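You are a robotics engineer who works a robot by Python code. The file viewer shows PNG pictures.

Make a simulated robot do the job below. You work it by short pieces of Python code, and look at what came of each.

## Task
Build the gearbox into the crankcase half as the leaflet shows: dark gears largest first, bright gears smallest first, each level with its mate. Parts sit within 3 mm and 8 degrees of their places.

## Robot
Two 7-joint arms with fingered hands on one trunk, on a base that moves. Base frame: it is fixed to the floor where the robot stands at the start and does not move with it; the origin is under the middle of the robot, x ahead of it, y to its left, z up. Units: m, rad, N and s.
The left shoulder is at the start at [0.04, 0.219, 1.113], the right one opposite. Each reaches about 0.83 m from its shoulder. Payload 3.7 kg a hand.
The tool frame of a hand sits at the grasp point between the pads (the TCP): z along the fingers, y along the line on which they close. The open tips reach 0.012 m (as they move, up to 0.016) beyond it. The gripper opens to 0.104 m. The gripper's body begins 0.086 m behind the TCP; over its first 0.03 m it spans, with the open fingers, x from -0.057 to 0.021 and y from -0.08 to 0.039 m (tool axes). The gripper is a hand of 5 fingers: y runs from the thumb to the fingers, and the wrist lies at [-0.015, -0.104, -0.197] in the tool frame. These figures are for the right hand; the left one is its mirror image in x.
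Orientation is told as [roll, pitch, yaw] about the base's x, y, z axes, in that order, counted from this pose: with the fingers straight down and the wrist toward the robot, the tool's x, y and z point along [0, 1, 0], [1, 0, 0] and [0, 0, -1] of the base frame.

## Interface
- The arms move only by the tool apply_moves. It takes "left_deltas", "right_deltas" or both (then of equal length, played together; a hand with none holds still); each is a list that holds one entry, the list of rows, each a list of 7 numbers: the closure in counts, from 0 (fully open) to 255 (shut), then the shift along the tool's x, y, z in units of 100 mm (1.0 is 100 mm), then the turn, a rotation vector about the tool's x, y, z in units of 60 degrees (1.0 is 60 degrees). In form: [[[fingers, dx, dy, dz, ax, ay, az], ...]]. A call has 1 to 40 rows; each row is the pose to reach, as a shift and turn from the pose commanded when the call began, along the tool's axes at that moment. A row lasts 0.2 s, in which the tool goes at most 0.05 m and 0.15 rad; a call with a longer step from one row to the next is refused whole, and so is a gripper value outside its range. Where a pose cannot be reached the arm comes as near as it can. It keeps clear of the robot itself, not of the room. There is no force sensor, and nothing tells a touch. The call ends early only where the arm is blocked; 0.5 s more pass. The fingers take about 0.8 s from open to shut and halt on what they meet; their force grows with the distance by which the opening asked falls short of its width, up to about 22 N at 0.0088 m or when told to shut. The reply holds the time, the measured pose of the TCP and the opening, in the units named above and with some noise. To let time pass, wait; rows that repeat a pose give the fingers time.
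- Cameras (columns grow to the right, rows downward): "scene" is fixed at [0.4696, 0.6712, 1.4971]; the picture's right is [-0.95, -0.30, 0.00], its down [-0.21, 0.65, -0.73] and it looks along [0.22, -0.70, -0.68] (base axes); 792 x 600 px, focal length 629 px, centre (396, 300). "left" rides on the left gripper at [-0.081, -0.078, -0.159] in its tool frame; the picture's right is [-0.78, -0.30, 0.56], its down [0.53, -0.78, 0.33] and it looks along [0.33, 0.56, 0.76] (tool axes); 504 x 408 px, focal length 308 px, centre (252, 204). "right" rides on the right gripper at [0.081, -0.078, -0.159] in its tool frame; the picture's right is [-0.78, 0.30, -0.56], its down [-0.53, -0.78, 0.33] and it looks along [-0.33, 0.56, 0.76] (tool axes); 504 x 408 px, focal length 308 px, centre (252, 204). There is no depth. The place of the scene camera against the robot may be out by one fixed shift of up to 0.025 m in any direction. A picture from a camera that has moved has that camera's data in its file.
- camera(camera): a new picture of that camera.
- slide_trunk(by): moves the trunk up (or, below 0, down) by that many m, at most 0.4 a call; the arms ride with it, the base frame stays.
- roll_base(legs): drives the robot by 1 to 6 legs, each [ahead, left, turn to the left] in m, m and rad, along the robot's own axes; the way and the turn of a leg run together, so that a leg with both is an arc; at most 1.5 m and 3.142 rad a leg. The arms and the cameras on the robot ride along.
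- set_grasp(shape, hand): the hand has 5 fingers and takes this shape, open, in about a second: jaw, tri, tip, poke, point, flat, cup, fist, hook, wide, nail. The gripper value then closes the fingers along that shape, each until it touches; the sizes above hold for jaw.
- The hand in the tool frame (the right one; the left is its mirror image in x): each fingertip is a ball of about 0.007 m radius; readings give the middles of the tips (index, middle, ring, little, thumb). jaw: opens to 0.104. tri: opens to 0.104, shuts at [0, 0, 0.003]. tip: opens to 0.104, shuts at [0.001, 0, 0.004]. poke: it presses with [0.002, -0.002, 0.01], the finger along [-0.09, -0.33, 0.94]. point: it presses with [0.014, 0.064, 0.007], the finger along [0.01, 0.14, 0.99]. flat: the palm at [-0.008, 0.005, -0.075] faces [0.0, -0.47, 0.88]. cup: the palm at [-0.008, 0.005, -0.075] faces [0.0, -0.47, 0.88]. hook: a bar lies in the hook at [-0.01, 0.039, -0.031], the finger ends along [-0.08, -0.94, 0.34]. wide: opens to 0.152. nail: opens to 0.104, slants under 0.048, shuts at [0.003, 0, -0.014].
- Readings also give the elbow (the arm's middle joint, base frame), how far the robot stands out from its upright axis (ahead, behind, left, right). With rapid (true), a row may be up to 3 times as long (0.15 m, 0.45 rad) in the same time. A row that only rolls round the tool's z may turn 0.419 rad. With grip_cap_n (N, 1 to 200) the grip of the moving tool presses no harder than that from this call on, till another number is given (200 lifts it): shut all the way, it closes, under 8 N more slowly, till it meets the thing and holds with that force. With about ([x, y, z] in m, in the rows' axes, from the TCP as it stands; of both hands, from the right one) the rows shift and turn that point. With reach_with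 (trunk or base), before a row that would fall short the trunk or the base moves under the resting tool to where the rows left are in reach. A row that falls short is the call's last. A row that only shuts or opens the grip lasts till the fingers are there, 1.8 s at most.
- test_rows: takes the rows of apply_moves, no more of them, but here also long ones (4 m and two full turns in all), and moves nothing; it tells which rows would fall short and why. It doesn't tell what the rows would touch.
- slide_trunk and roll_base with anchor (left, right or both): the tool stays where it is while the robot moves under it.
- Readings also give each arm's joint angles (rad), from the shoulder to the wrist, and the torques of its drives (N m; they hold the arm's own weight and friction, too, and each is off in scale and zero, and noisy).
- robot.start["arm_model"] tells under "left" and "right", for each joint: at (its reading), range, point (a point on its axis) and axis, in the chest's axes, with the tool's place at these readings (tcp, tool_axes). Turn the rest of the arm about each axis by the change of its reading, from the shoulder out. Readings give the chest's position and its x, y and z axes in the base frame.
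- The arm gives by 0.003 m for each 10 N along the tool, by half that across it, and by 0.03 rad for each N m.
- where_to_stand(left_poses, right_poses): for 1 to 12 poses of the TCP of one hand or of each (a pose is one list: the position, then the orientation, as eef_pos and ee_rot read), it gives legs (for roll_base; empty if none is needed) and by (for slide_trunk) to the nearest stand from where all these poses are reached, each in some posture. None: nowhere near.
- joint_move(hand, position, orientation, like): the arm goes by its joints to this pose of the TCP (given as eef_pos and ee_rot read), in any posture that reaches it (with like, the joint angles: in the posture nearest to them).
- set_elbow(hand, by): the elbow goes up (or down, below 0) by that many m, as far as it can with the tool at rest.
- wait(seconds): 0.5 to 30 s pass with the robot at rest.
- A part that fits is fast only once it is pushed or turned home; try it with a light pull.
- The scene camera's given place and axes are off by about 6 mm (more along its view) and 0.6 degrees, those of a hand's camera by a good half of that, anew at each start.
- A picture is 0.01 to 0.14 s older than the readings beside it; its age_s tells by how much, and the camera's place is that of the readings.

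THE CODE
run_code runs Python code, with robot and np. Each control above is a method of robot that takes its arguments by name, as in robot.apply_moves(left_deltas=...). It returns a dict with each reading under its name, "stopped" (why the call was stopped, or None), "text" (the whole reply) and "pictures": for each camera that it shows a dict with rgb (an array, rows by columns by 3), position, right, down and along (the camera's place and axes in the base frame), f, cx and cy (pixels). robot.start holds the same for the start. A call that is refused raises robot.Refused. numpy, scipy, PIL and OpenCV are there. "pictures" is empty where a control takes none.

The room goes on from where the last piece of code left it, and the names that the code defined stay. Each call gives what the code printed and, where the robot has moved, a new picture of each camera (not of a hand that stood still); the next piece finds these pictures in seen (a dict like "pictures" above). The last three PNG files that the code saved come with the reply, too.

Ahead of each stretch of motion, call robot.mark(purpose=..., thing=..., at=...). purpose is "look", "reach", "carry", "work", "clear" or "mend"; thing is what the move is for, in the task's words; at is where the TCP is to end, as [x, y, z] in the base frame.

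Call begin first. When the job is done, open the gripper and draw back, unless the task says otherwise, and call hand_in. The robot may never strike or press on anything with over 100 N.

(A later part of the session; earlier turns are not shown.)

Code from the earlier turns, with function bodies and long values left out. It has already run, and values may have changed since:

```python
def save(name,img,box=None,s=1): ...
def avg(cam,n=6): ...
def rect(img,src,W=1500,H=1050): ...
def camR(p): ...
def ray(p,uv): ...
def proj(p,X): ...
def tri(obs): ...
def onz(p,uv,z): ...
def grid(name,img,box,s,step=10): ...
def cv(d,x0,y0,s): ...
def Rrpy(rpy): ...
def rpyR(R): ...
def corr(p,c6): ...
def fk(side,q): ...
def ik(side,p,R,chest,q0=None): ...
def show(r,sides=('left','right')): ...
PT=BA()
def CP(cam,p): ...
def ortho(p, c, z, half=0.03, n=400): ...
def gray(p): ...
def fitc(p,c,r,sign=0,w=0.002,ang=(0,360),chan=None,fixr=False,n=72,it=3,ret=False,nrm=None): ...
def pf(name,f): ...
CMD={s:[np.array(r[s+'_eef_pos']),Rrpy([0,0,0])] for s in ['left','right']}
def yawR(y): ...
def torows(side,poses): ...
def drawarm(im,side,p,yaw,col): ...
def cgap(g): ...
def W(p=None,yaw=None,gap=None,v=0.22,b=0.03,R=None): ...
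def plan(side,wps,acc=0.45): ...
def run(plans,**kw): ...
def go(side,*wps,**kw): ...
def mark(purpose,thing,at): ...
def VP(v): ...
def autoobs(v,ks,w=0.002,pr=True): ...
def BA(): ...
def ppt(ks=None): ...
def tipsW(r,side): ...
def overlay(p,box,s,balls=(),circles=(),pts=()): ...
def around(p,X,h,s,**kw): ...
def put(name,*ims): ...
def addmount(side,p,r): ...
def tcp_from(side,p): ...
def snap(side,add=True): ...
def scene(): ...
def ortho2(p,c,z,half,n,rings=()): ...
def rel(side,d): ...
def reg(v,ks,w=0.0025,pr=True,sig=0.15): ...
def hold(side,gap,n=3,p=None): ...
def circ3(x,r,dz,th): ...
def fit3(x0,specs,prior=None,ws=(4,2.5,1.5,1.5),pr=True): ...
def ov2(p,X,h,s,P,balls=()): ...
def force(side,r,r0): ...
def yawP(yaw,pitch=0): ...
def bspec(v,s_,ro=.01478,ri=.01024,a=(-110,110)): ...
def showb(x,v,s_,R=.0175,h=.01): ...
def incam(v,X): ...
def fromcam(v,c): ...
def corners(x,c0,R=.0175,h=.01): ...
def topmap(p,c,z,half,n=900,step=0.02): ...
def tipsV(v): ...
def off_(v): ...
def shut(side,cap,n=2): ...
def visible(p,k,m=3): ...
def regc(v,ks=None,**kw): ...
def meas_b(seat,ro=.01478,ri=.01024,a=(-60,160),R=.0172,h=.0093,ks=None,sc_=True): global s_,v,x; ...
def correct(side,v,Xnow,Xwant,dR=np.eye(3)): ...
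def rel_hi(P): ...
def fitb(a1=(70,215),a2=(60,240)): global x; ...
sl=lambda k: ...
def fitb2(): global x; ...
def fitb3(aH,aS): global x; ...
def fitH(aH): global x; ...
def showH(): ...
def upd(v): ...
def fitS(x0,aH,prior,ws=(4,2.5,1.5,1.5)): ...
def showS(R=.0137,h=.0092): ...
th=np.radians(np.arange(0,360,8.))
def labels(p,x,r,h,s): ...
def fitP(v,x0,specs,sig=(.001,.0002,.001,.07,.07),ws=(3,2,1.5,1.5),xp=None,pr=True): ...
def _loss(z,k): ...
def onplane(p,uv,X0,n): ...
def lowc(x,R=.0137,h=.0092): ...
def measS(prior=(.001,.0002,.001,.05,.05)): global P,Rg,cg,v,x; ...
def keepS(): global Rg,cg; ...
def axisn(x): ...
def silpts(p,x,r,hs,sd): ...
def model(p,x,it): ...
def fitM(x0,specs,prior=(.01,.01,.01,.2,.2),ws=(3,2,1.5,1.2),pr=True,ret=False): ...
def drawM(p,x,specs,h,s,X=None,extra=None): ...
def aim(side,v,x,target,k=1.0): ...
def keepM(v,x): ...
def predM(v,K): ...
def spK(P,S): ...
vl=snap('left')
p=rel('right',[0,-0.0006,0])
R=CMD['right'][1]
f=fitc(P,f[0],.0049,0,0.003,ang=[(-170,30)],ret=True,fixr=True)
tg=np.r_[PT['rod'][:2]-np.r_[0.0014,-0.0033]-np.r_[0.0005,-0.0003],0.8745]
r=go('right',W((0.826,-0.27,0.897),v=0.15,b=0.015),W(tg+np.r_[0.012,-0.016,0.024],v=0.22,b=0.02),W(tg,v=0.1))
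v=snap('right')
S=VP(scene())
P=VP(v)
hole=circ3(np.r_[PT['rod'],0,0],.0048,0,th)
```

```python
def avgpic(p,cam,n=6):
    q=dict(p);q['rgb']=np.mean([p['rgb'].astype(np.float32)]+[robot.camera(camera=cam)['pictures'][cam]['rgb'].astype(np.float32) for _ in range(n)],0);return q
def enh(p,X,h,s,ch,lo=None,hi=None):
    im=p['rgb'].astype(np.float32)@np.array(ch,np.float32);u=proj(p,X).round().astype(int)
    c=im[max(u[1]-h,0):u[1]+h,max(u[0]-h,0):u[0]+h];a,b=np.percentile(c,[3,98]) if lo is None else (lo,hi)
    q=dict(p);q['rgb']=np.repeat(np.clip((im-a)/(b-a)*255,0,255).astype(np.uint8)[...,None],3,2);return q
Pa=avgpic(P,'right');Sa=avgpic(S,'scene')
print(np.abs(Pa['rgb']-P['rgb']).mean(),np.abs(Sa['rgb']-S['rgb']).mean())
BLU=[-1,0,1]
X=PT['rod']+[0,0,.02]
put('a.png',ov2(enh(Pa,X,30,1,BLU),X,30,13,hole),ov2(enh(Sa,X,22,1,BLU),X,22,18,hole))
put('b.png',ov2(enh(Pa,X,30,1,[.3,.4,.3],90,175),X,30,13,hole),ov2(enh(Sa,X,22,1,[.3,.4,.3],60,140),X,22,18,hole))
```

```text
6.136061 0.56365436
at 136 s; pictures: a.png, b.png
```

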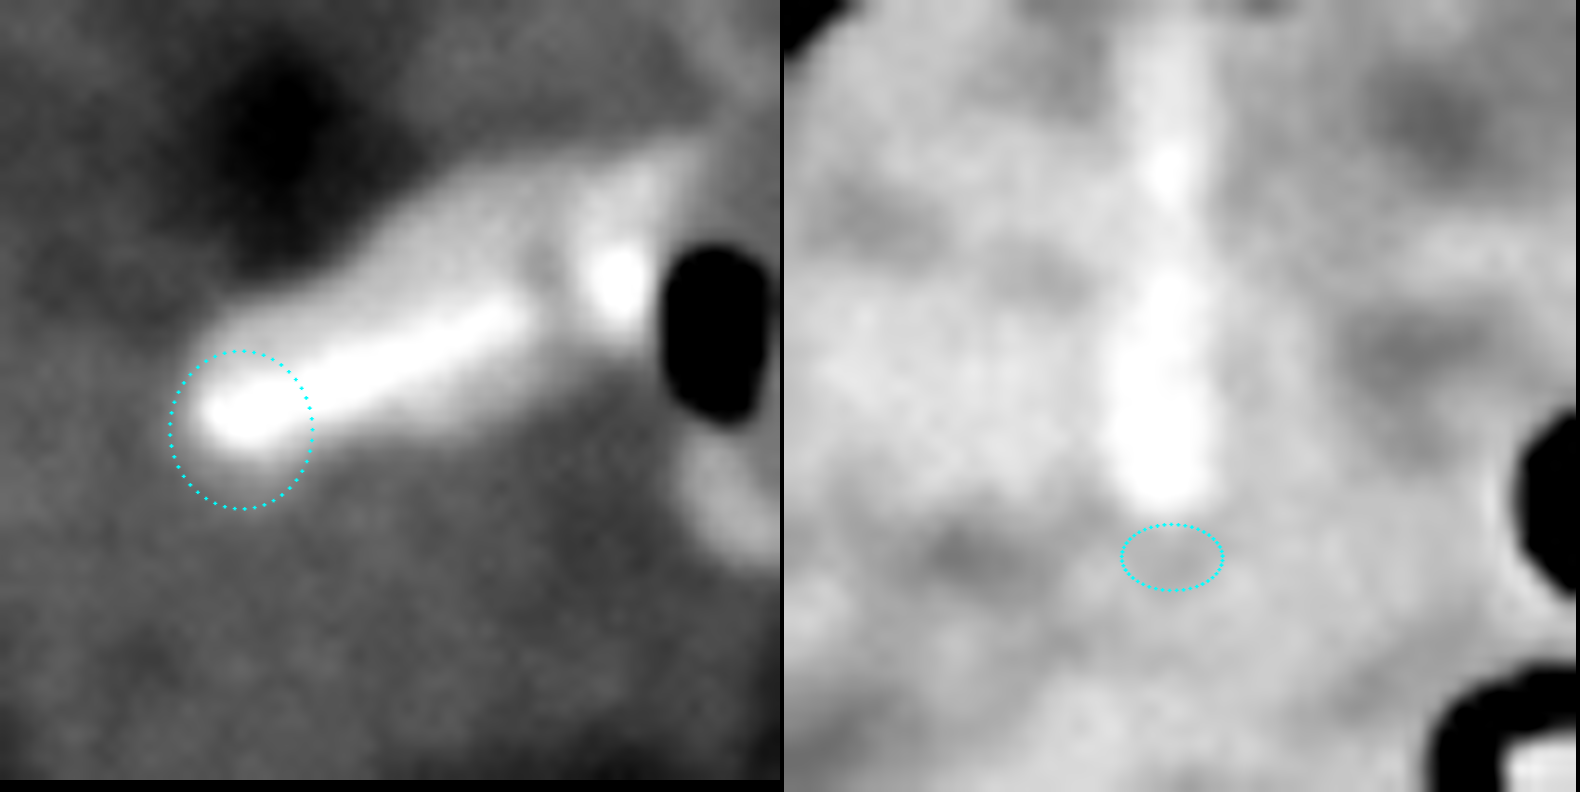

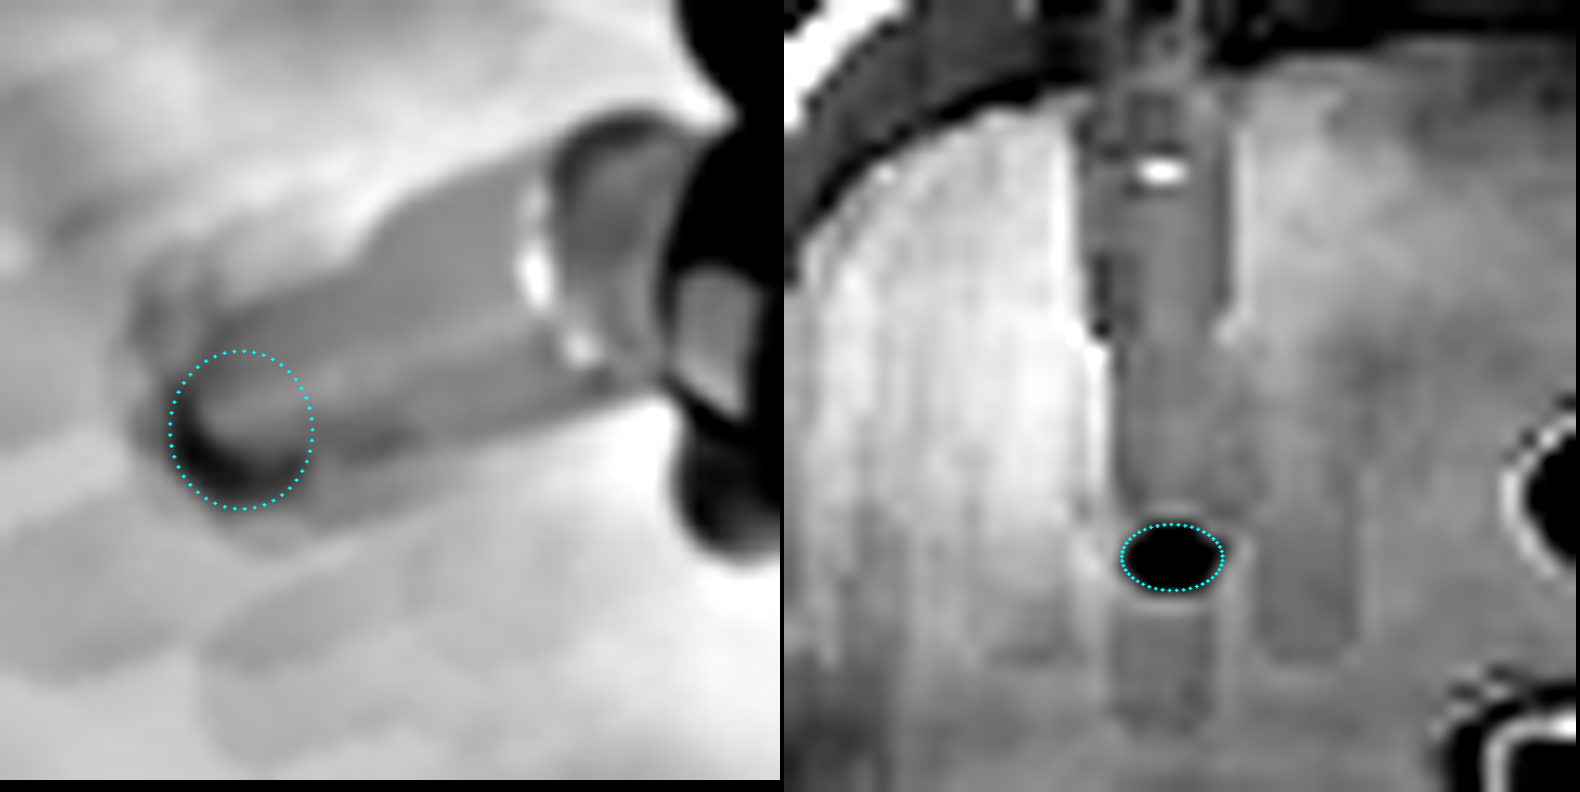

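```python
def spR(P,S): return [(P,('a',.0045,.0005,-90,90),-1,BLU),(P,('s',.0045,.002,.014,1),-1,BLU),(P,('s',.0045,.002,.014,-1),-1,BLU),(P,('s',.007,.023,.036,1),1,None),(P,('s',.007,.023,.036,-1),1,None),
  (P,('a',.0046,.0845,110,250),0,None),
  (S,('s',.007,.023,.040,1),1,None),(S,('s',.007,.023,.040,-1),1,None),(S,('s',.0045,.003,.016,-1),1,None),(S,('a',.0045,.0005,-60,60),-1,BLU)]
sp=spR(Pa,Sa)
x=fitM(np.r_[PT['rod'][:2]+[0.001,0.003],v['t2'][2]-.0695,0,0],sp,prior=(.005,.005,.001,.2,.2),ws=(4,3,2,1.5));print('off',((x[:3]-PT['rod'])*1000).round(2))
for q in (Pa,Sa): q['rgb']=q['rgb'].astype(np.float32)
def u8(p): q=dict(p);q['rgb']=np.clip(p['rgb'],0,255).astype(np.uint8);return q
def drawM(p,x,specs,h,s,X=None,extra=None):
    Pp=[model(q,x,it)[0] for q,it,_,_ in specs if q is p]+([] if extra is None else [extra])
    return ov2(u8(p),x[:3] if X is None else X,h,s,np.vstack(Pp))
put('a.png',drawM(Pa,x,sp,50,8,X=x[:3]+[0,0,.045],extra=hole),drawM(Sa,x,sp,28,14,X=x[:3]+[0,0,.025],extra=hole))
```

```text
c [704.39 -82.67 804.87] tilt deg [-1.8  0.3] res ['-0.13/23', '0.17/8', '-0.03/8', '-1.00/8', '0.51/8', '0.09/17', '0.27/11', '-0.70/11', '-0.45/8', '0.37/16']
off [-0.32  3.68 10.87]
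at 136 s; pictures: a.png
```

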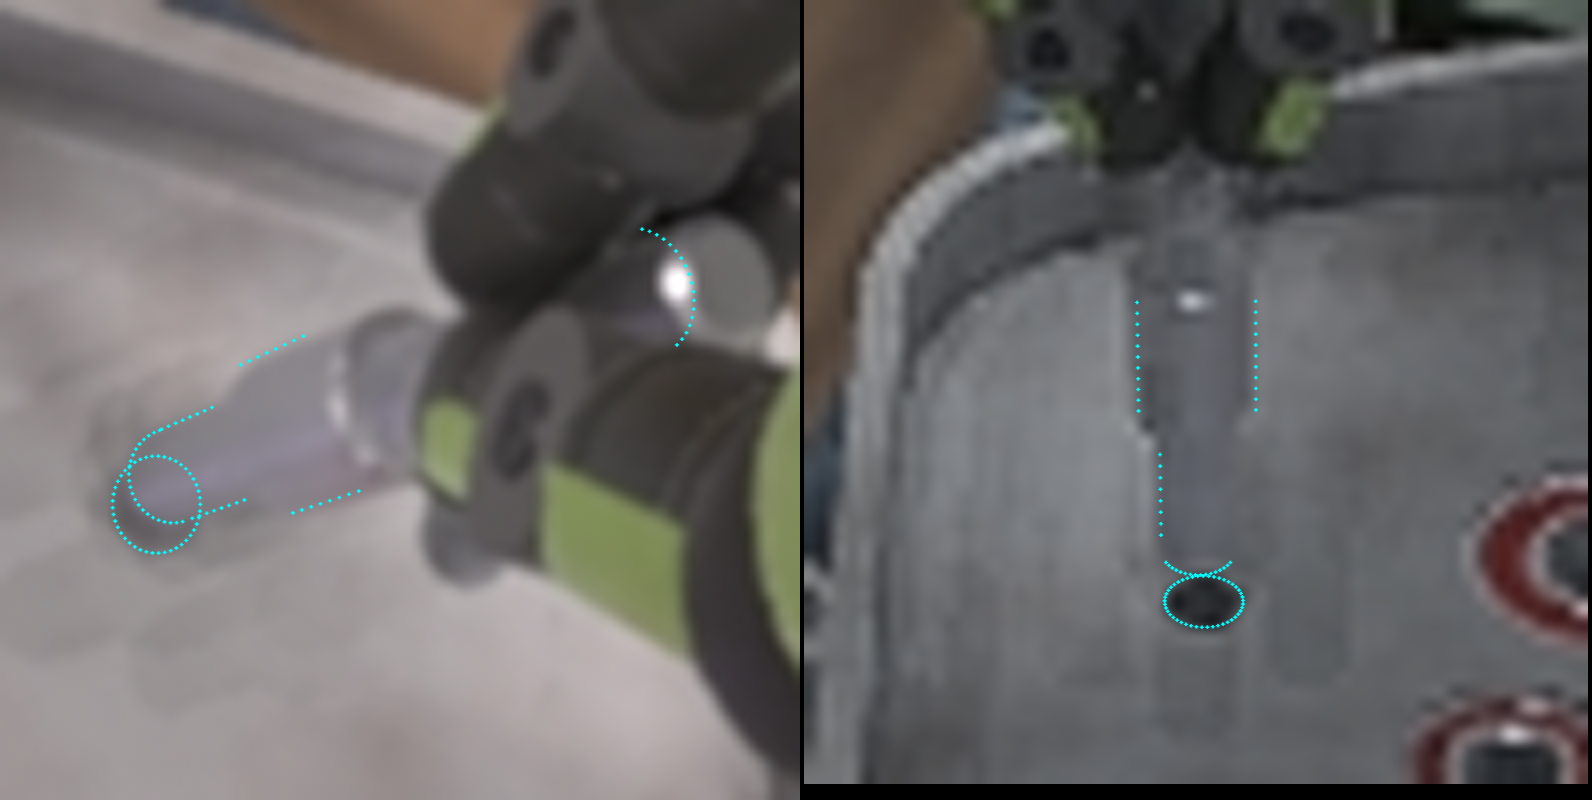

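```python
x=fitM(np.r_[PT['rod'][:2]+[0.0005,0.003],v['t2'][2]-.0695,0.05,0.03],sp,prior=(.005,.005,.0007,.2,.2),ws=(3,2.5,2,1.5));print('off',((x[:3]-PT['rod'])*1000).round(2))
put('a.png',drawM(Pa,x,sp,50,8,X=x[:3]+[0,0,.045],extra=hole),drawM(Sa,x,sp,28,14,X=x[:3]+[0,0,.025],extra=np.vstack([hole,circ3(x,.0045,.085,th)])))
```

```text
c [704.07 -81.91 805.58] tilt deg [3.2 3.2] res ['0.09/23', '-0.07/8', '0.04/8', '-0.50/8', '-0.25/8', '-0.08/18', '-0.10/11', '-0.35/11', '-0.36/8', '0.18/16']
off [-0.64  4.43 11.59]
at 136 s; pictures: a.png
```

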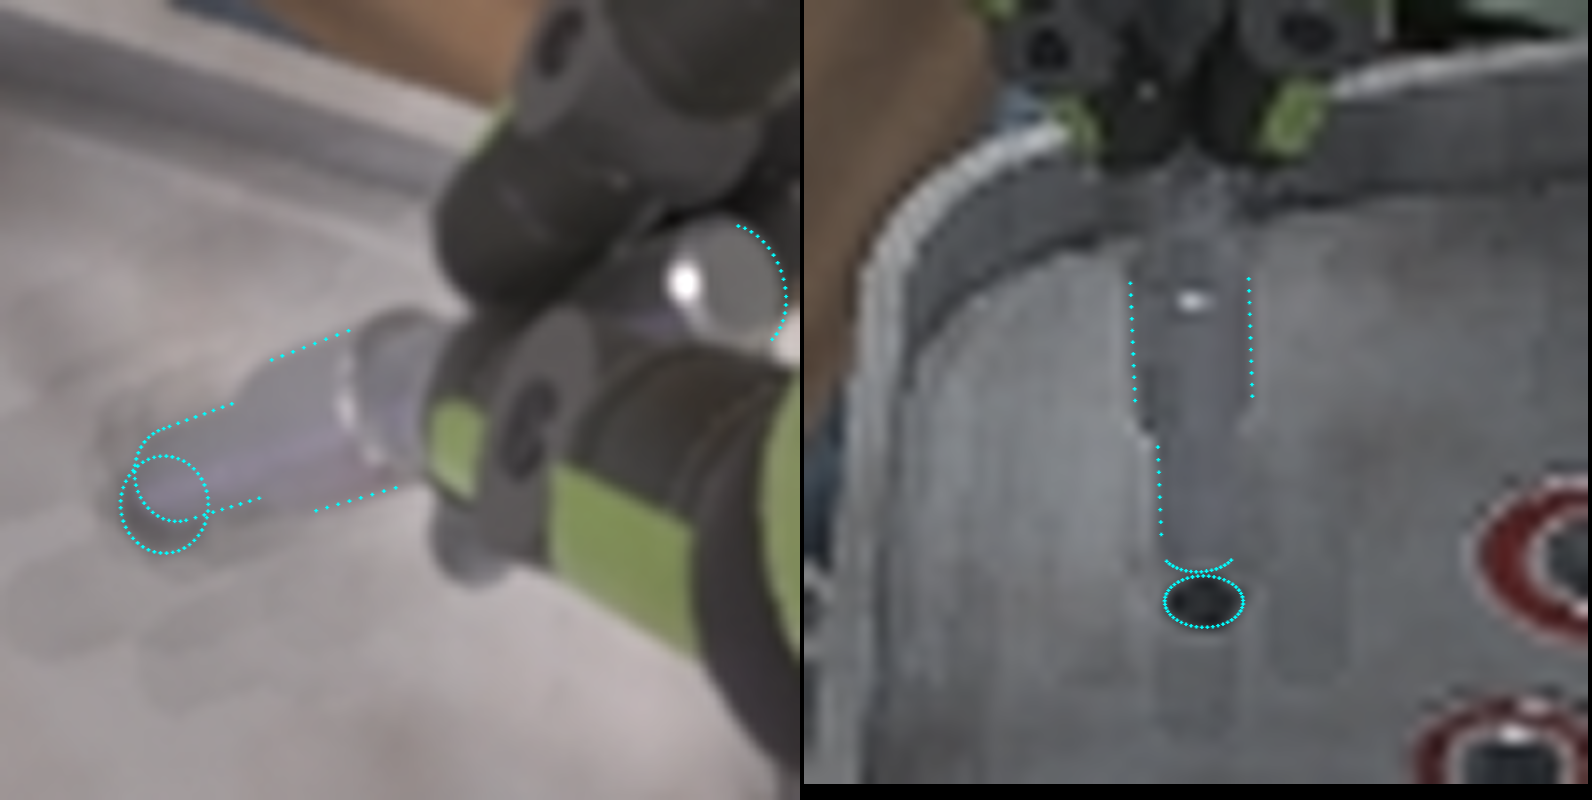

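```python
K=keepM(v,x)
def spR(P,S): return [(P,('a',.0045,.0005,-90,90),-1,BLU),(P,('s',.0045,.002,.014,1),-1,BLU),(P,('s',.0045,.002,.014,-1),-1,BLU),(P,('s',.00675,.023,.036,1),1,None),(P,('s',.00675,.023,.036,-1),1,None),
  (P,('a',.0046,.0845,110,250),0,None),
  (S,('s',.00675,.023,.040,1),1,None),(S,('s',.00675,.023,.040,-1),1,None),(S,('s',.0043,.003,.016,-1),1,None),(S,('a',.0045,.0005,-60,60),-1,BLU)]
p,R=aim('right',v,x,PT['rod']+np.r_[0,0,0.0025])
r=go('right',W(p,R=R,v=0.04));free=r
v=snap('right');v['p']=avgpic(v['p'],'right');Sa=avgpic(VP(scene()),'scene');regc(v,['dfar','dnear','c','binR','boutR','f']);Pa=VP(v)
sp=spR(Pa,Sa);x0=predM(v,K);print('pred',((x0[:3]-PT['rod'])*1000).round(2))
x=fitM(x0,sp,prior=(.003,.003,.0005,.1,.1),ws=(3,2.5,2,1.5));print('off',((x[:3]-PT['rod'])*1000).round(2))
put('a.png',drawM(Pa,x,sp,50,8,X=x[:3]+[0,0,.045],extra=hole),drawM(Sa,x,sp,28,14,X=x[:3]+[0,0,.025],extra=hole))
X=PT['rod']+[0,0,.01]
put('b.png',around(enh(Pa,X,22,1,[.3,.4,.3]),X,22,16),around(enh(Sa,X,16,1,[.3,.4,.3]),X,16,22))
```

```text
right t 137.6 rows 4 pos [699.  -82.4 865.2] err [-0.5  1.  -0.1] rot [-3.1 -2.9  0.2] gap 0.0002 q [ 1.74  0.33 -1.95  1.9   0.9  -1.31  1.73]
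   tips [[6.3, 4.8, 3.9], [-10.3, 9.8, 4.3], [-27.6, 1.5, 0.7], [-42.7, 3.8, -12.3], [1.1, -7.3, 3.1]]
right tcp(cam) [700.02 -82.87 865.77] -cmd [0.47 0.48 0.49] rot [-3.22 -2.87  0.32]
reg ['dfar', 'binR', 'boutR', 'f'] res px [-0.06  0.19 -0.05 -0.17  0.08  0.04  0.02 -0.03] 
  tcp [700.79 -82.98 864.73] -cmd [ 1.24  0.37 -0.54] [-3.19 -2.88  0.29]
pred [-0.82  0.51  1.78]
c [703.57 -85.54 795.73] tilt deg [0.7 0.5] res ['-0.16/23', '-0.55/8', '0.07/8', '-0.82/8', '-0.72/8', '-0.01/17', '0.11/11', '-0.26/11', '-0.56/8', '0.37/16']
off [-1.14  0.81  1.73]
at 138 s; pictures: scene, right, a.png, b.png
```

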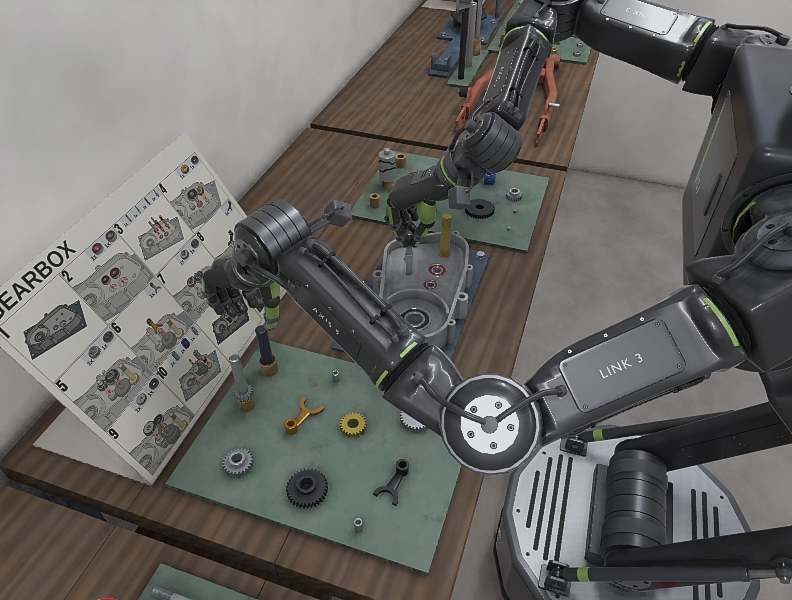

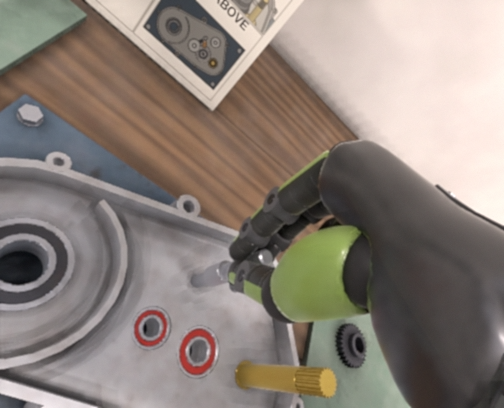

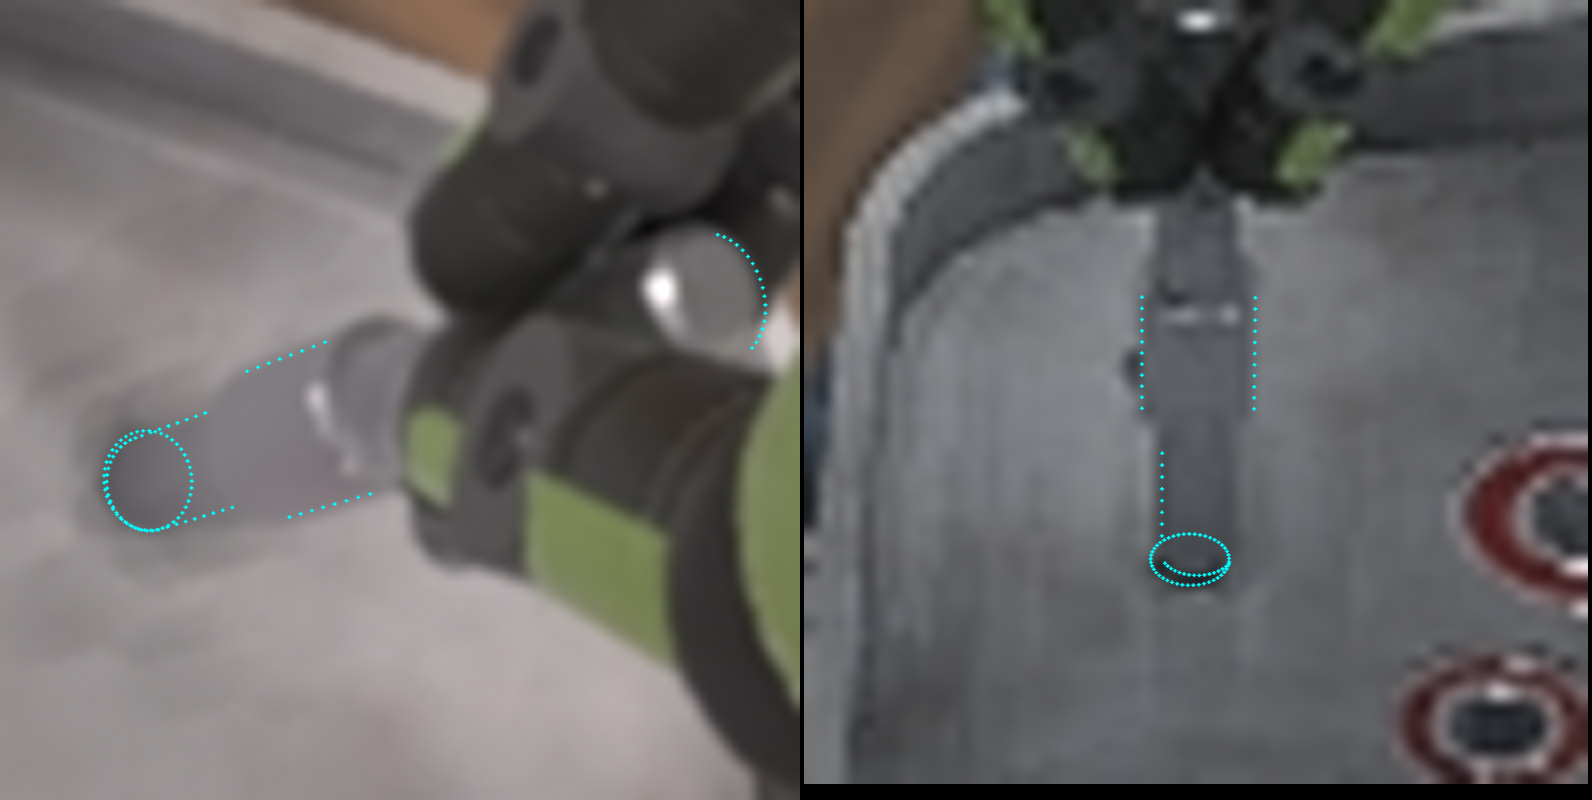

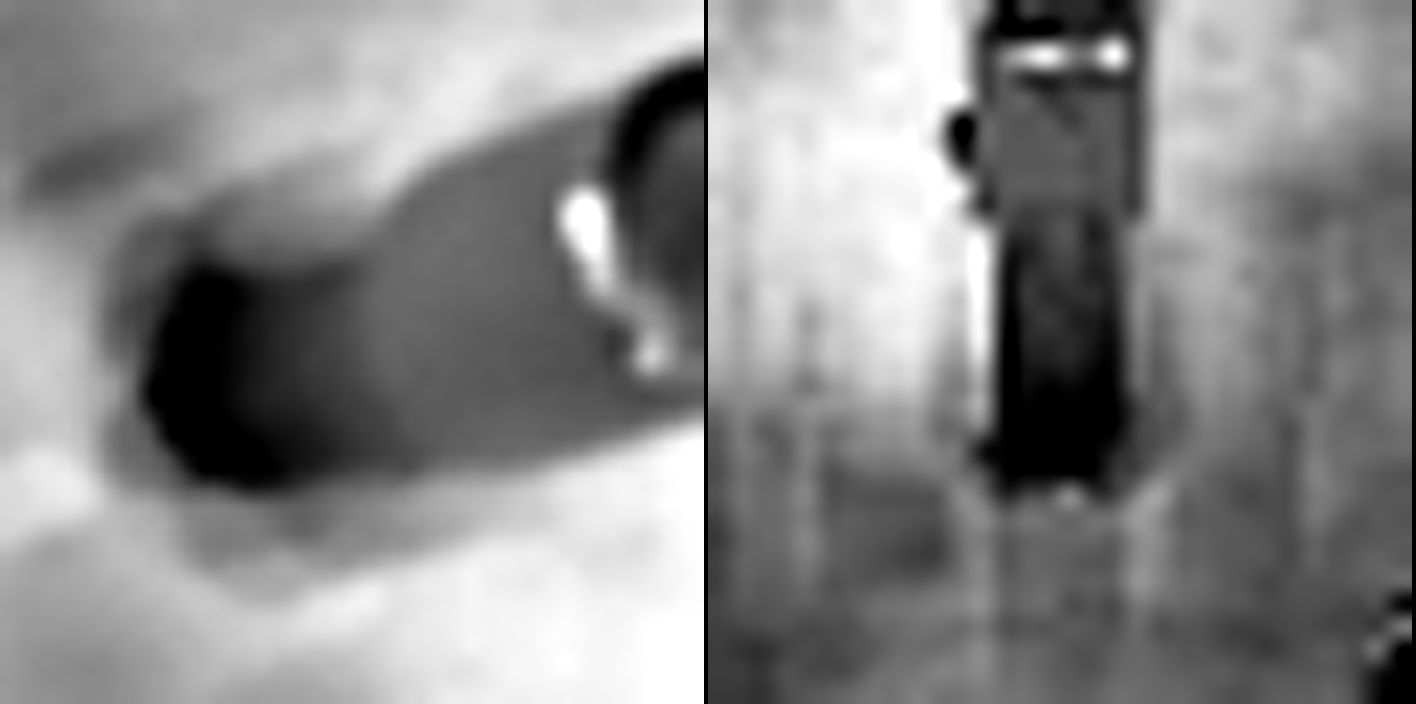

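```python
p,R=CMD['right'];p1=p+np.r_[0.001,-0.0006,0]
r=run({'right':[(p1-[0,0,d],R,255) for d in (.0003,.001,.004,.007)]});print('F',force('right',r,free).round(1))
v=snap('right');v['p']=avgpic(v['p'],'right',3);Sa=avgpic(VP(scene()),'scene',3);regc(v,['dfar','dnear','c','binR','boutR','f']);Pa=VP(v)
x0=predM(v,K);print('pred',((x0[:3]-PT['rod'])*1000).round(2))
sp=spR(Pa,Sa)
put('a.png',drawM(Pa,x0,sp,50,8,X=x0[:3]+[0,0,.045],extra=hole),drawM(Sa,x0,sp,28,14,X=x0[:3]+[0,0,.025],extra=hole))
```

```text
right t 138.6 rows 4 pos [701.4 -85.2 858.5] err [ 0.9 -1.2  0.2] rot [-3.1 -2.9  0.2] gap 0.0002 q [ 1.73  0.33 -1.96  1.89  0.88 -1.31  1.74]
   tips [[6.3, 4.8, 3.9], [-10.3, 9.8, 4.3], [-27.6, 1.5, 0.7], [-42.7, 3.8, -12.3], [1.1, -7.3, 3.1]]
F [ 0.3 -0.1  0. ]
right tcp(cam) [702.48 -84.81 857.59] -cmd [ 1.93 -0.86 -0.68] rot [-3.28 -3.07  0.35]
reg ['dfar', 'binR', 'boutR', 'f'] res px [-0.14  0.29  0.07 -0.16  0.06  0.12 -0.01 -0.15] 
  tcp [701.96 -84.52 857.64] -cmd [ 1.42 -0.56 -0.63] [-3.23 -2.99  0.27]
pred [ 0.48 -1.08 -5.31]
at 139 s; pictures: scene, right, a.png
```

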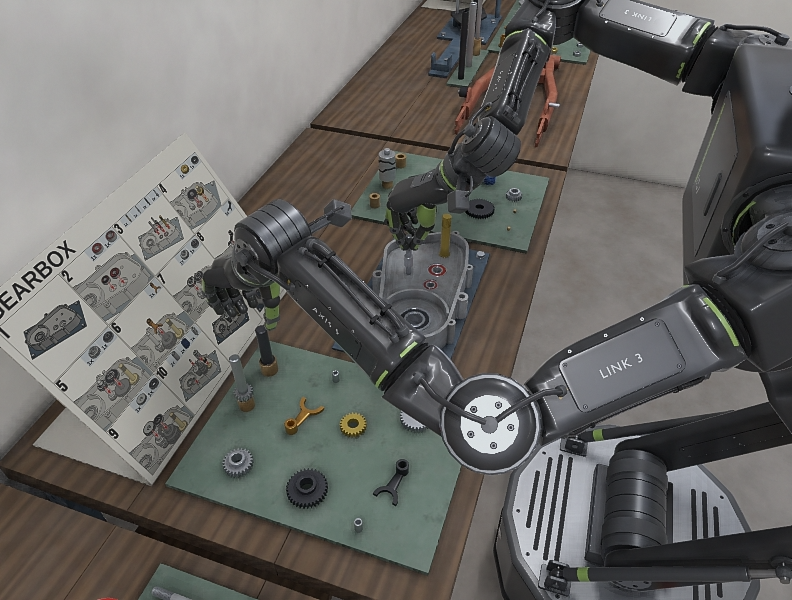

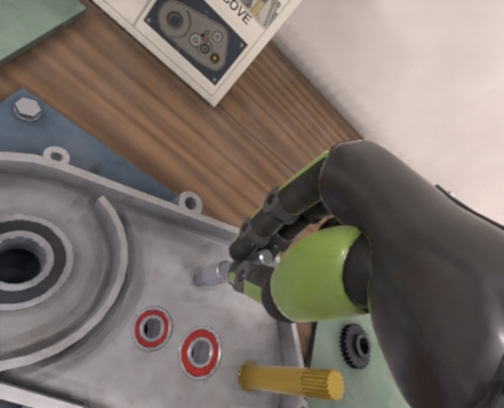

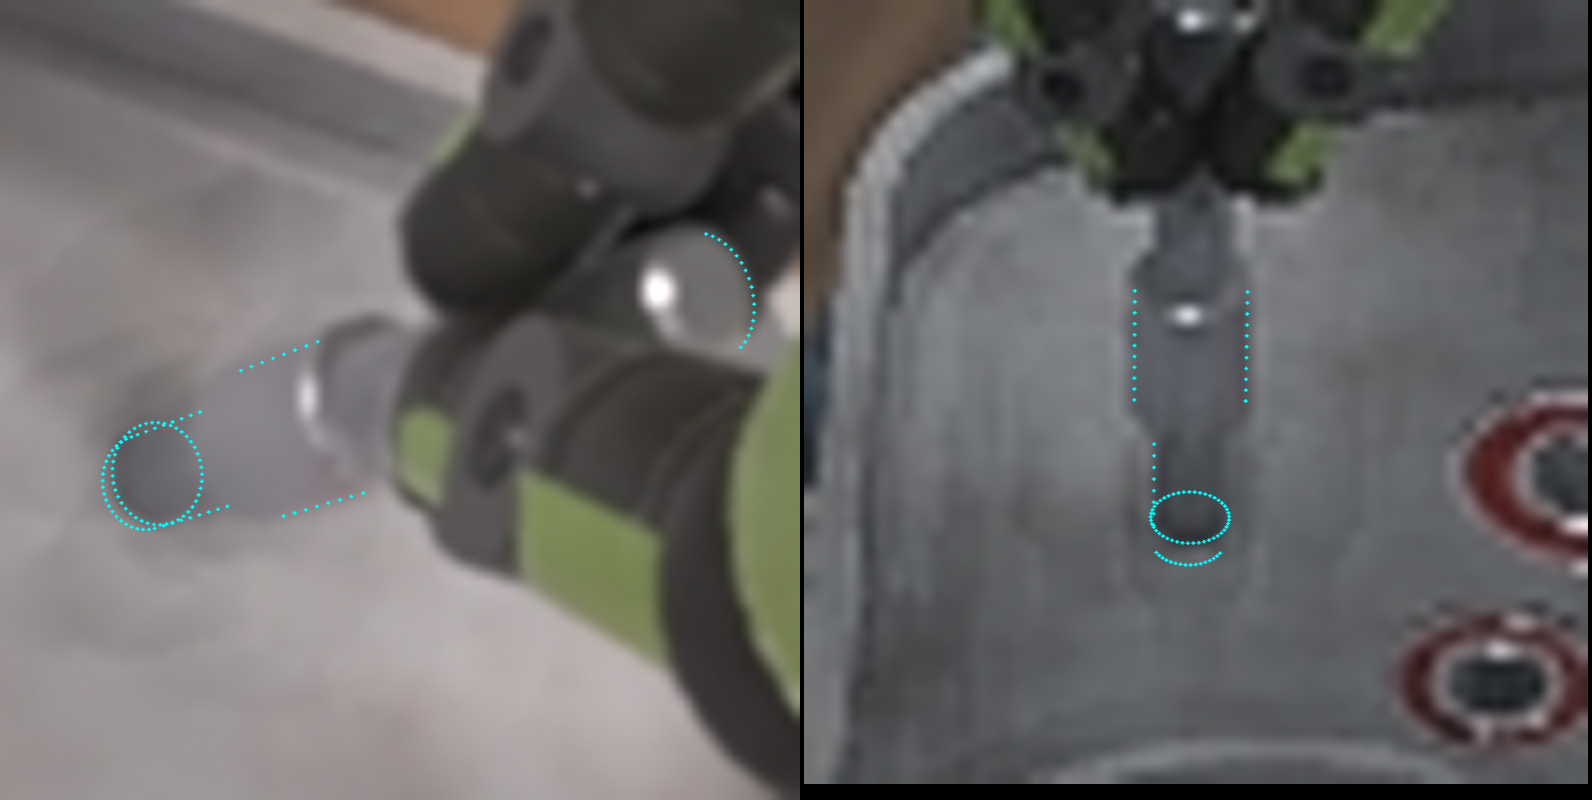

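```python
p,R=CMD['right'];p1=p+np.r_[-0.0003,0.0005,0]
r=run({'right':[(p1-[0,0,d],R,255) for d in (.005,.011,.015,.017)]});print('F',force('right',r,free).round(1))
p,R=CMD['right'];c=cgap(0.026)
mark('clear','fork rod',p+np.r_[0,0,0.045])
r=run({'right':[(p,R,c),(p,R,c),(p+[0,0,.007],R,c),(p+[0.001,0,.026],R,c),(p+[0.003,-0.002,.048],R,c)]})
v=snap('right');v['p']=avgpic(v['p'],'right',3);Sa=avgpic(VP(scene()),'scene',3);regc(v,['dfar','dnear','c','binR','boutR','f']);Pa=VP(v)
sp=[(Pa,('s',.0045,.025,.058,1),0,None),(Pa,('s',.0045,.025,.058,-1),0,None),(Pa,('a',.0046,.0615,110,250),0,None),(Sa,('s',.0045,.025,.058,1),0,None),(Sa,('s',.0045,.025,.058,-1),0,None),(Sa,('s',.00675,.003,.018,1),1,None),(Sa,('s',.00675,.003,.018,-1),1,None)]
x=fitM(np.r_[PT['rod'],0,0],sp,prior=(.001,.001,.003,.1,.1))
ex=np.vstack([circ3(x,.00675,0,th),circ3(x,.00675,.021,th),circ3(x,.0045,.062,th)])
put('a.png',drawM(Pa,x,sp,50,8,X=x[:3]+[0,0,.035],extra=ex),drawM(Sa,x,sp,28,14,X=x[:3]+[0,0,.03],extra=ex))
```

```text
right t 139.9 rows 4 pos [701.3 -82.9 842. ] err [1.1 0.6 0.7] rot [-3.1 -2.9  0.2] gap 0.0002 q [ 1.7   0.32 -1.97  1.87  0.84 -1.3   1.75]
   tips [[6.3, 4.8, 3.9], [-10.3, 9.8, 4.3], [-27.6, 1.5, 0.7], [-42.7, 3.8, -12.3], [1.1, -7.3, 3.1]]
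F [0.5 0.3 0.3]
right t 142.3 rows 5 pos [704.2 -84.4 889.5] err [1.  1.1 0.2] rot [-3.1 -2.9  0.2] gap 0.0265 q [ 1.78  0.35 -1.91  1.89  0.96 -1.32  1.68]
   tips [[6.6, 20.4, 4.3], [-11.0, 19.8, 4.0], [-27.1, 20.0, 0.9], [-42.6, 21.8, -12.6], [-0.1, -20.3, 3.1]]
right tcp(cam) [705.28 -85.16 890.28] -cmd [2.03 0.29 1.01] rot [-3.23 -2.93  0.28]
reg ['dfar', 'binR', 'boutR', 'f'] res px [-0.1   0.35  0.08 -0.17  0.01  0.04 -0.01 -0.08] 
  tcp [705.41 -85.39 889.55] -cmd [2.17 0.06 0.28] [-3.22 -2.89  0.24]
c [704.65 -86.13 794.9 ] tilt deg [-0.1 -0.4] res ['-0.50/19', '-0.18/22', '-0.01/18', '-0.33/18', '-0.27/19', '-0.33/9', '-0.53/10']
at 142 s; pictures: scene, right, a.png
```

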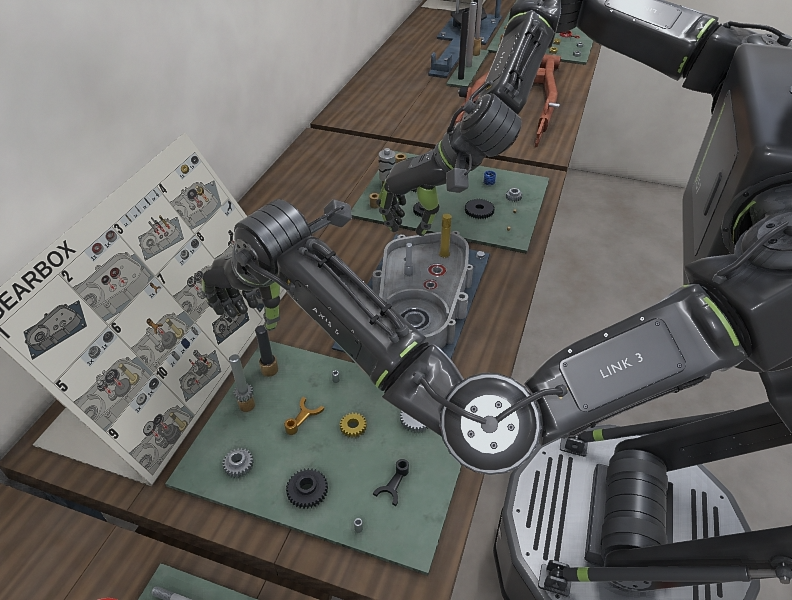

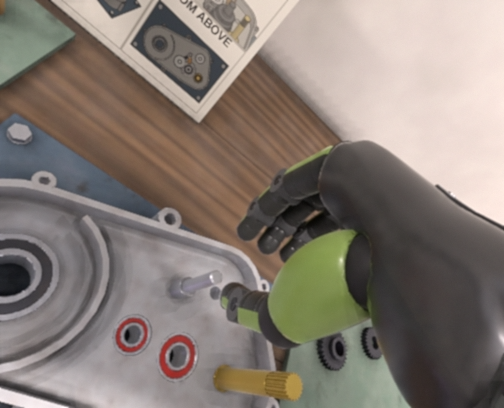

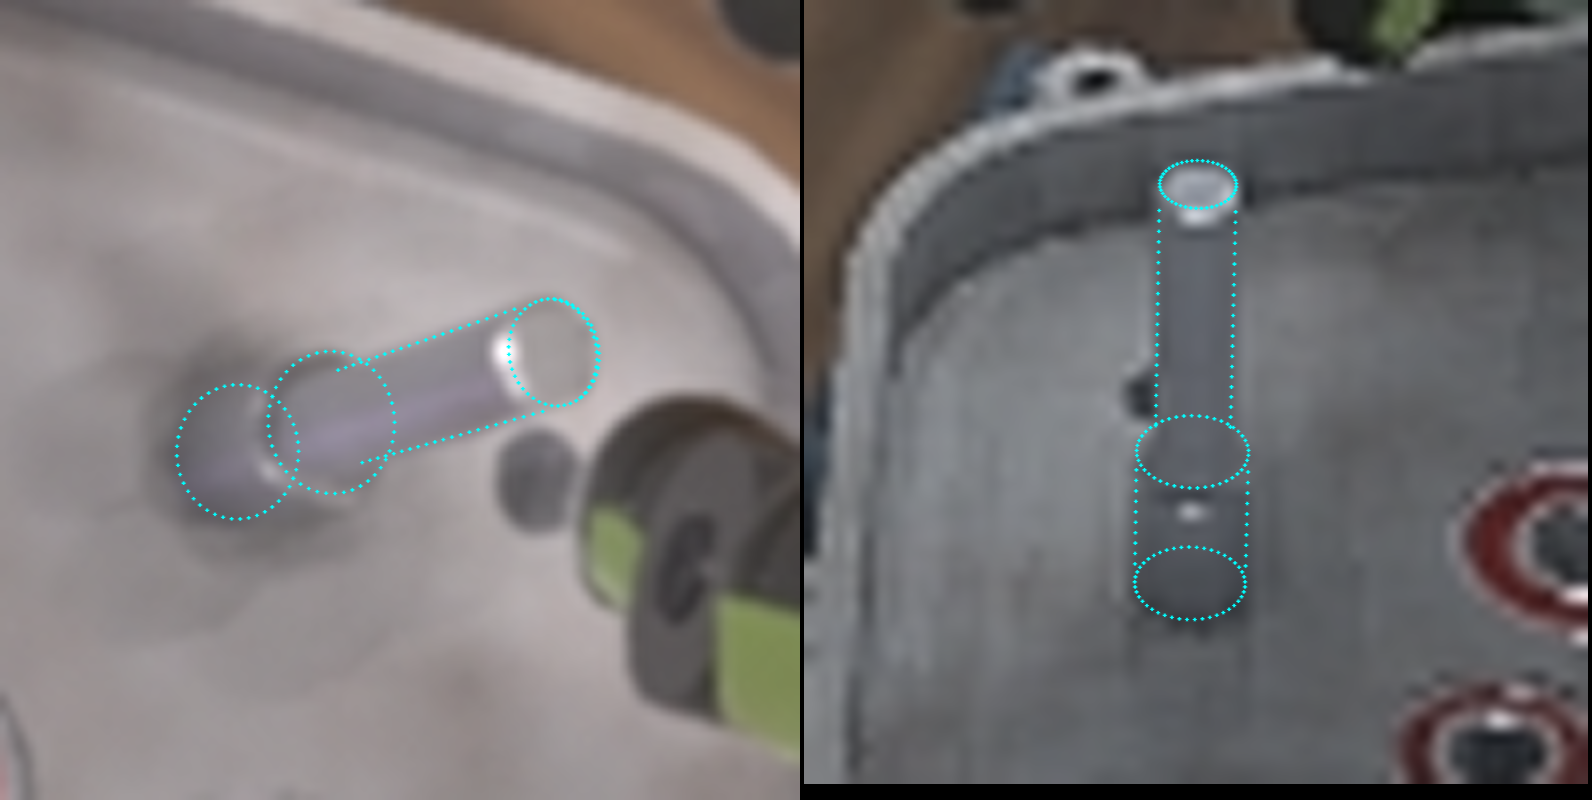

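```python
vRod=v;PT['rodT']=np.r_[x[:2],.8565]
v=vl;upd(v);P=VP(v);ot=PT['outtop']
f=fitc(P,ot-[0,0,.001],.0078,1,0.002,ang=[(-60,120)],ret=True);pf('top',f);print('in tool',(v['R2'].T@(ot-v['t2'])*1000).round(1),(v['R2'].T@(f[0]-v['t2'])*1000).round(1), (v['t2']-CMD['left'][0])*1000)
Ry=yawR(-30)
pL=rel('left',ot-v['t2']-Ry@np.r_[0.003,0.0015,-0.013])
print(pL)
Rd=yawR(-15)
preD=np.r_[(PT['D1']-Rd@np.r_[-0.0025,0.001,0])[:2],0.815]
mark('reach','dark output shaft',pL)
plL=plan('left',[W(pL,gap=0.026,v=0.06)])
plR=plan('right',[W((0.725,-0.13,0.905),v=0.2,b=0.03),W((0.69,-0.28,0.895),R=yawR(-10),gap=0.06,v=0.22,b=0.05),W(preD,R=Rd,gap=0.076,v=0.18)])
print(len(plL),len(plR))
t=robot.test_rows(right_deltas=[torows('right',plR)]);print(t['text'][:300])
```

```text
top [845.92 166.68 859.92] d=16.29 e=0.06
in tool [ 4.   1.6 27. ] [ 4.   1.8 28. ] [-1.50618881  1.1186322  -0.05223817]
[0.84447356 0.16379869 0.84797136]
4 10
every row is in reach
right fingertips at the last pose, as now bent (base frame): [[0.654, -0.331, 0.811], [0.649, -0.347, 0.811], [0.645, -0.363, 0.814], [0.643, -0.379, 0.827], [0.613, -0.326, 0.812]]
at 142 s; pictures: scene
```

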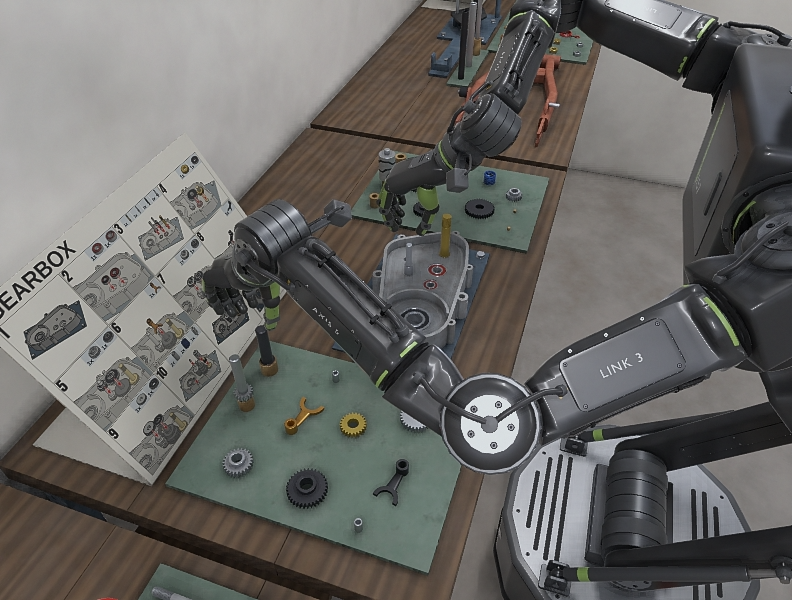

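```python
waitR=np.r_[0.685,-0.395,0.865]
plR=plan('right',[W((0.725,-0.13,0.905),v=0.2,b=0.03),W((0.705,-0.30,0.895),R=yawR(-12),gap=0.06,v=0.24,b=0.05),W(waitR,R=Rd,gap=0.076,v=0.18)])
r=run({'left':plL,'right':plR})
v=snap('left');v['dp']=np.zeros(6);upd(v);P=VP(v)
f=fitc(P,ot-[0,0,.001],.008,0,0.002,ang=[(-60,120)],ret=True,fixr=True);pf('top',f);print('in tool',(v['R2'].T@(f[0]-v['t2'])*1000).round(1))
put('a.png',around(P,v['t2'],60,7,circles=[(f[0],f[1])],pts=tipsV(v)))
```

```text
left t 145.5 rows 10 pos [842.9 166.1 848.3] err [-1.6  2.3  0.3] rot [  0.1   0.1 -29.8] gap 0.0245 q [ 1.    0.56 -0.72  1.24  1.02 -1.2  -0.16]
   tips [[-5.8, 19.8, 4.2], [11.5, 19.5, 3.7], [26.3, 19.6, 0.3], [43.2, 23.8, -12.1], [0.2, -20.9, 3.0]]
right t 145.5 rows 10 pos [ 685.2 -396.   866.3] err [ 0.2 -1.   1.3] rot [ -0.2   0.  -14.9] gap 0.0754 q [ 1.83  1.24 -2.05  2.05  0.89 -1.07  1.3 ]
   tips [[7.1, 45.9, 3.6], [-11.1, 44.8, 4.2], [-27.5, 44.9, 0.5], [-41.7, 44.9, -12.8], [0.5, -46.2, 4.0]]
left tcp(cam) [843.68 165.77 848.19] -cmd [-0.8   1.97  0.22] rot [  0.11   0.16 -29.87]
top [846.7  167.29 859.92] d=16.00 e=0.11
in tool [  2.8   1.8 -11.7]
at 146 s; pictures: scene, right, left, a.png
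```

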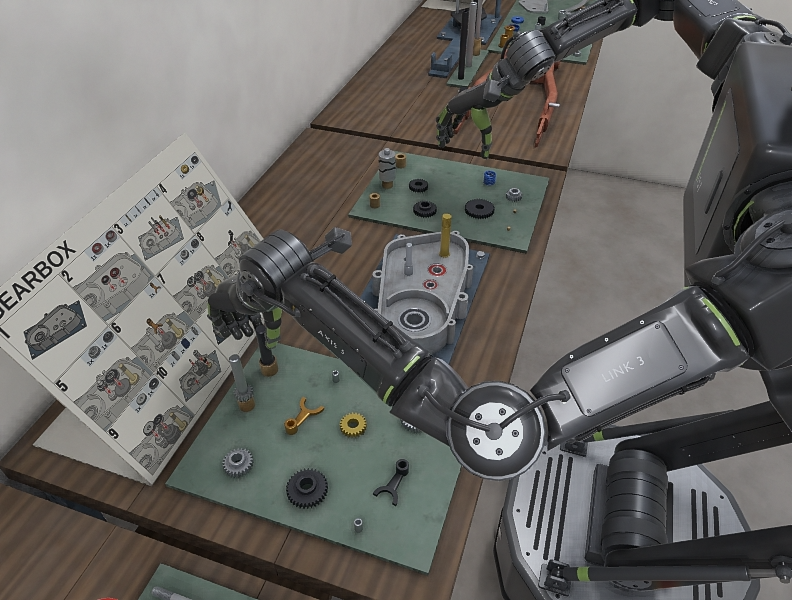

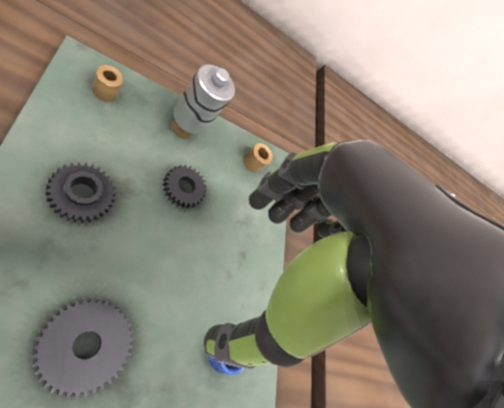

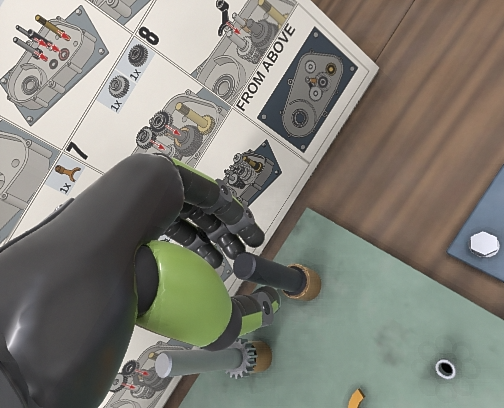

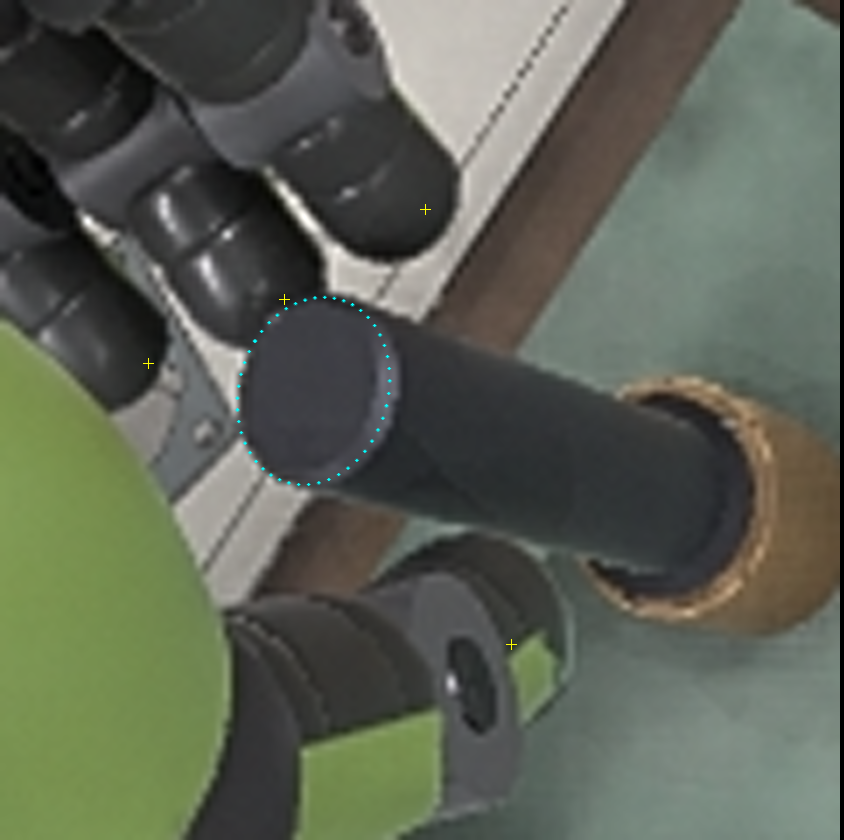

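```python
vO1=v
r=shut('left',9,n=1)
v=snap('left');v['dp']=np.zeros(6);upd(v);P=VP(v)
f=fitc(P,f[0],.008,0,0.002,ang=[(-60,120)],ret=True,fixr=True);pf('top',f);print('in tool',(v['R2'].T@(f[0]-v['t2'])*1000).round(1))
put('a.png',around(P,v['t2'],60,7,circles=[(f[0],f[1])],pts=tipsV(v)))
```

```text
left t 146.6 rows 1 pos [843.1 165.9 848.7] err [-1.4  2.1  0.7] rot [  0.1   0.1 -29.8] gap 0.0055 q [ 1.    0.56 -0.72  1.24  1.02 -1.2  -0.16]
   tips [[-6.2, 11.3, 4.8], [10.8, 9.1, 5.1], [27.2, 3.9, -0.4], [43.2, 6.3, -11.7], [0.3, -14.9, 3.0]]
left tcp(cam) [843.76 165.63 848.66] -cmd [-0.71  1.84  0.69] rot [  0.12   0.12 -29.85]
top [846.62 167.55 859.92] d=16.00 e=0.29
in tool [  3.1   1.5 -11.3]
at 147 s; pictures: scene, left, a.png
```

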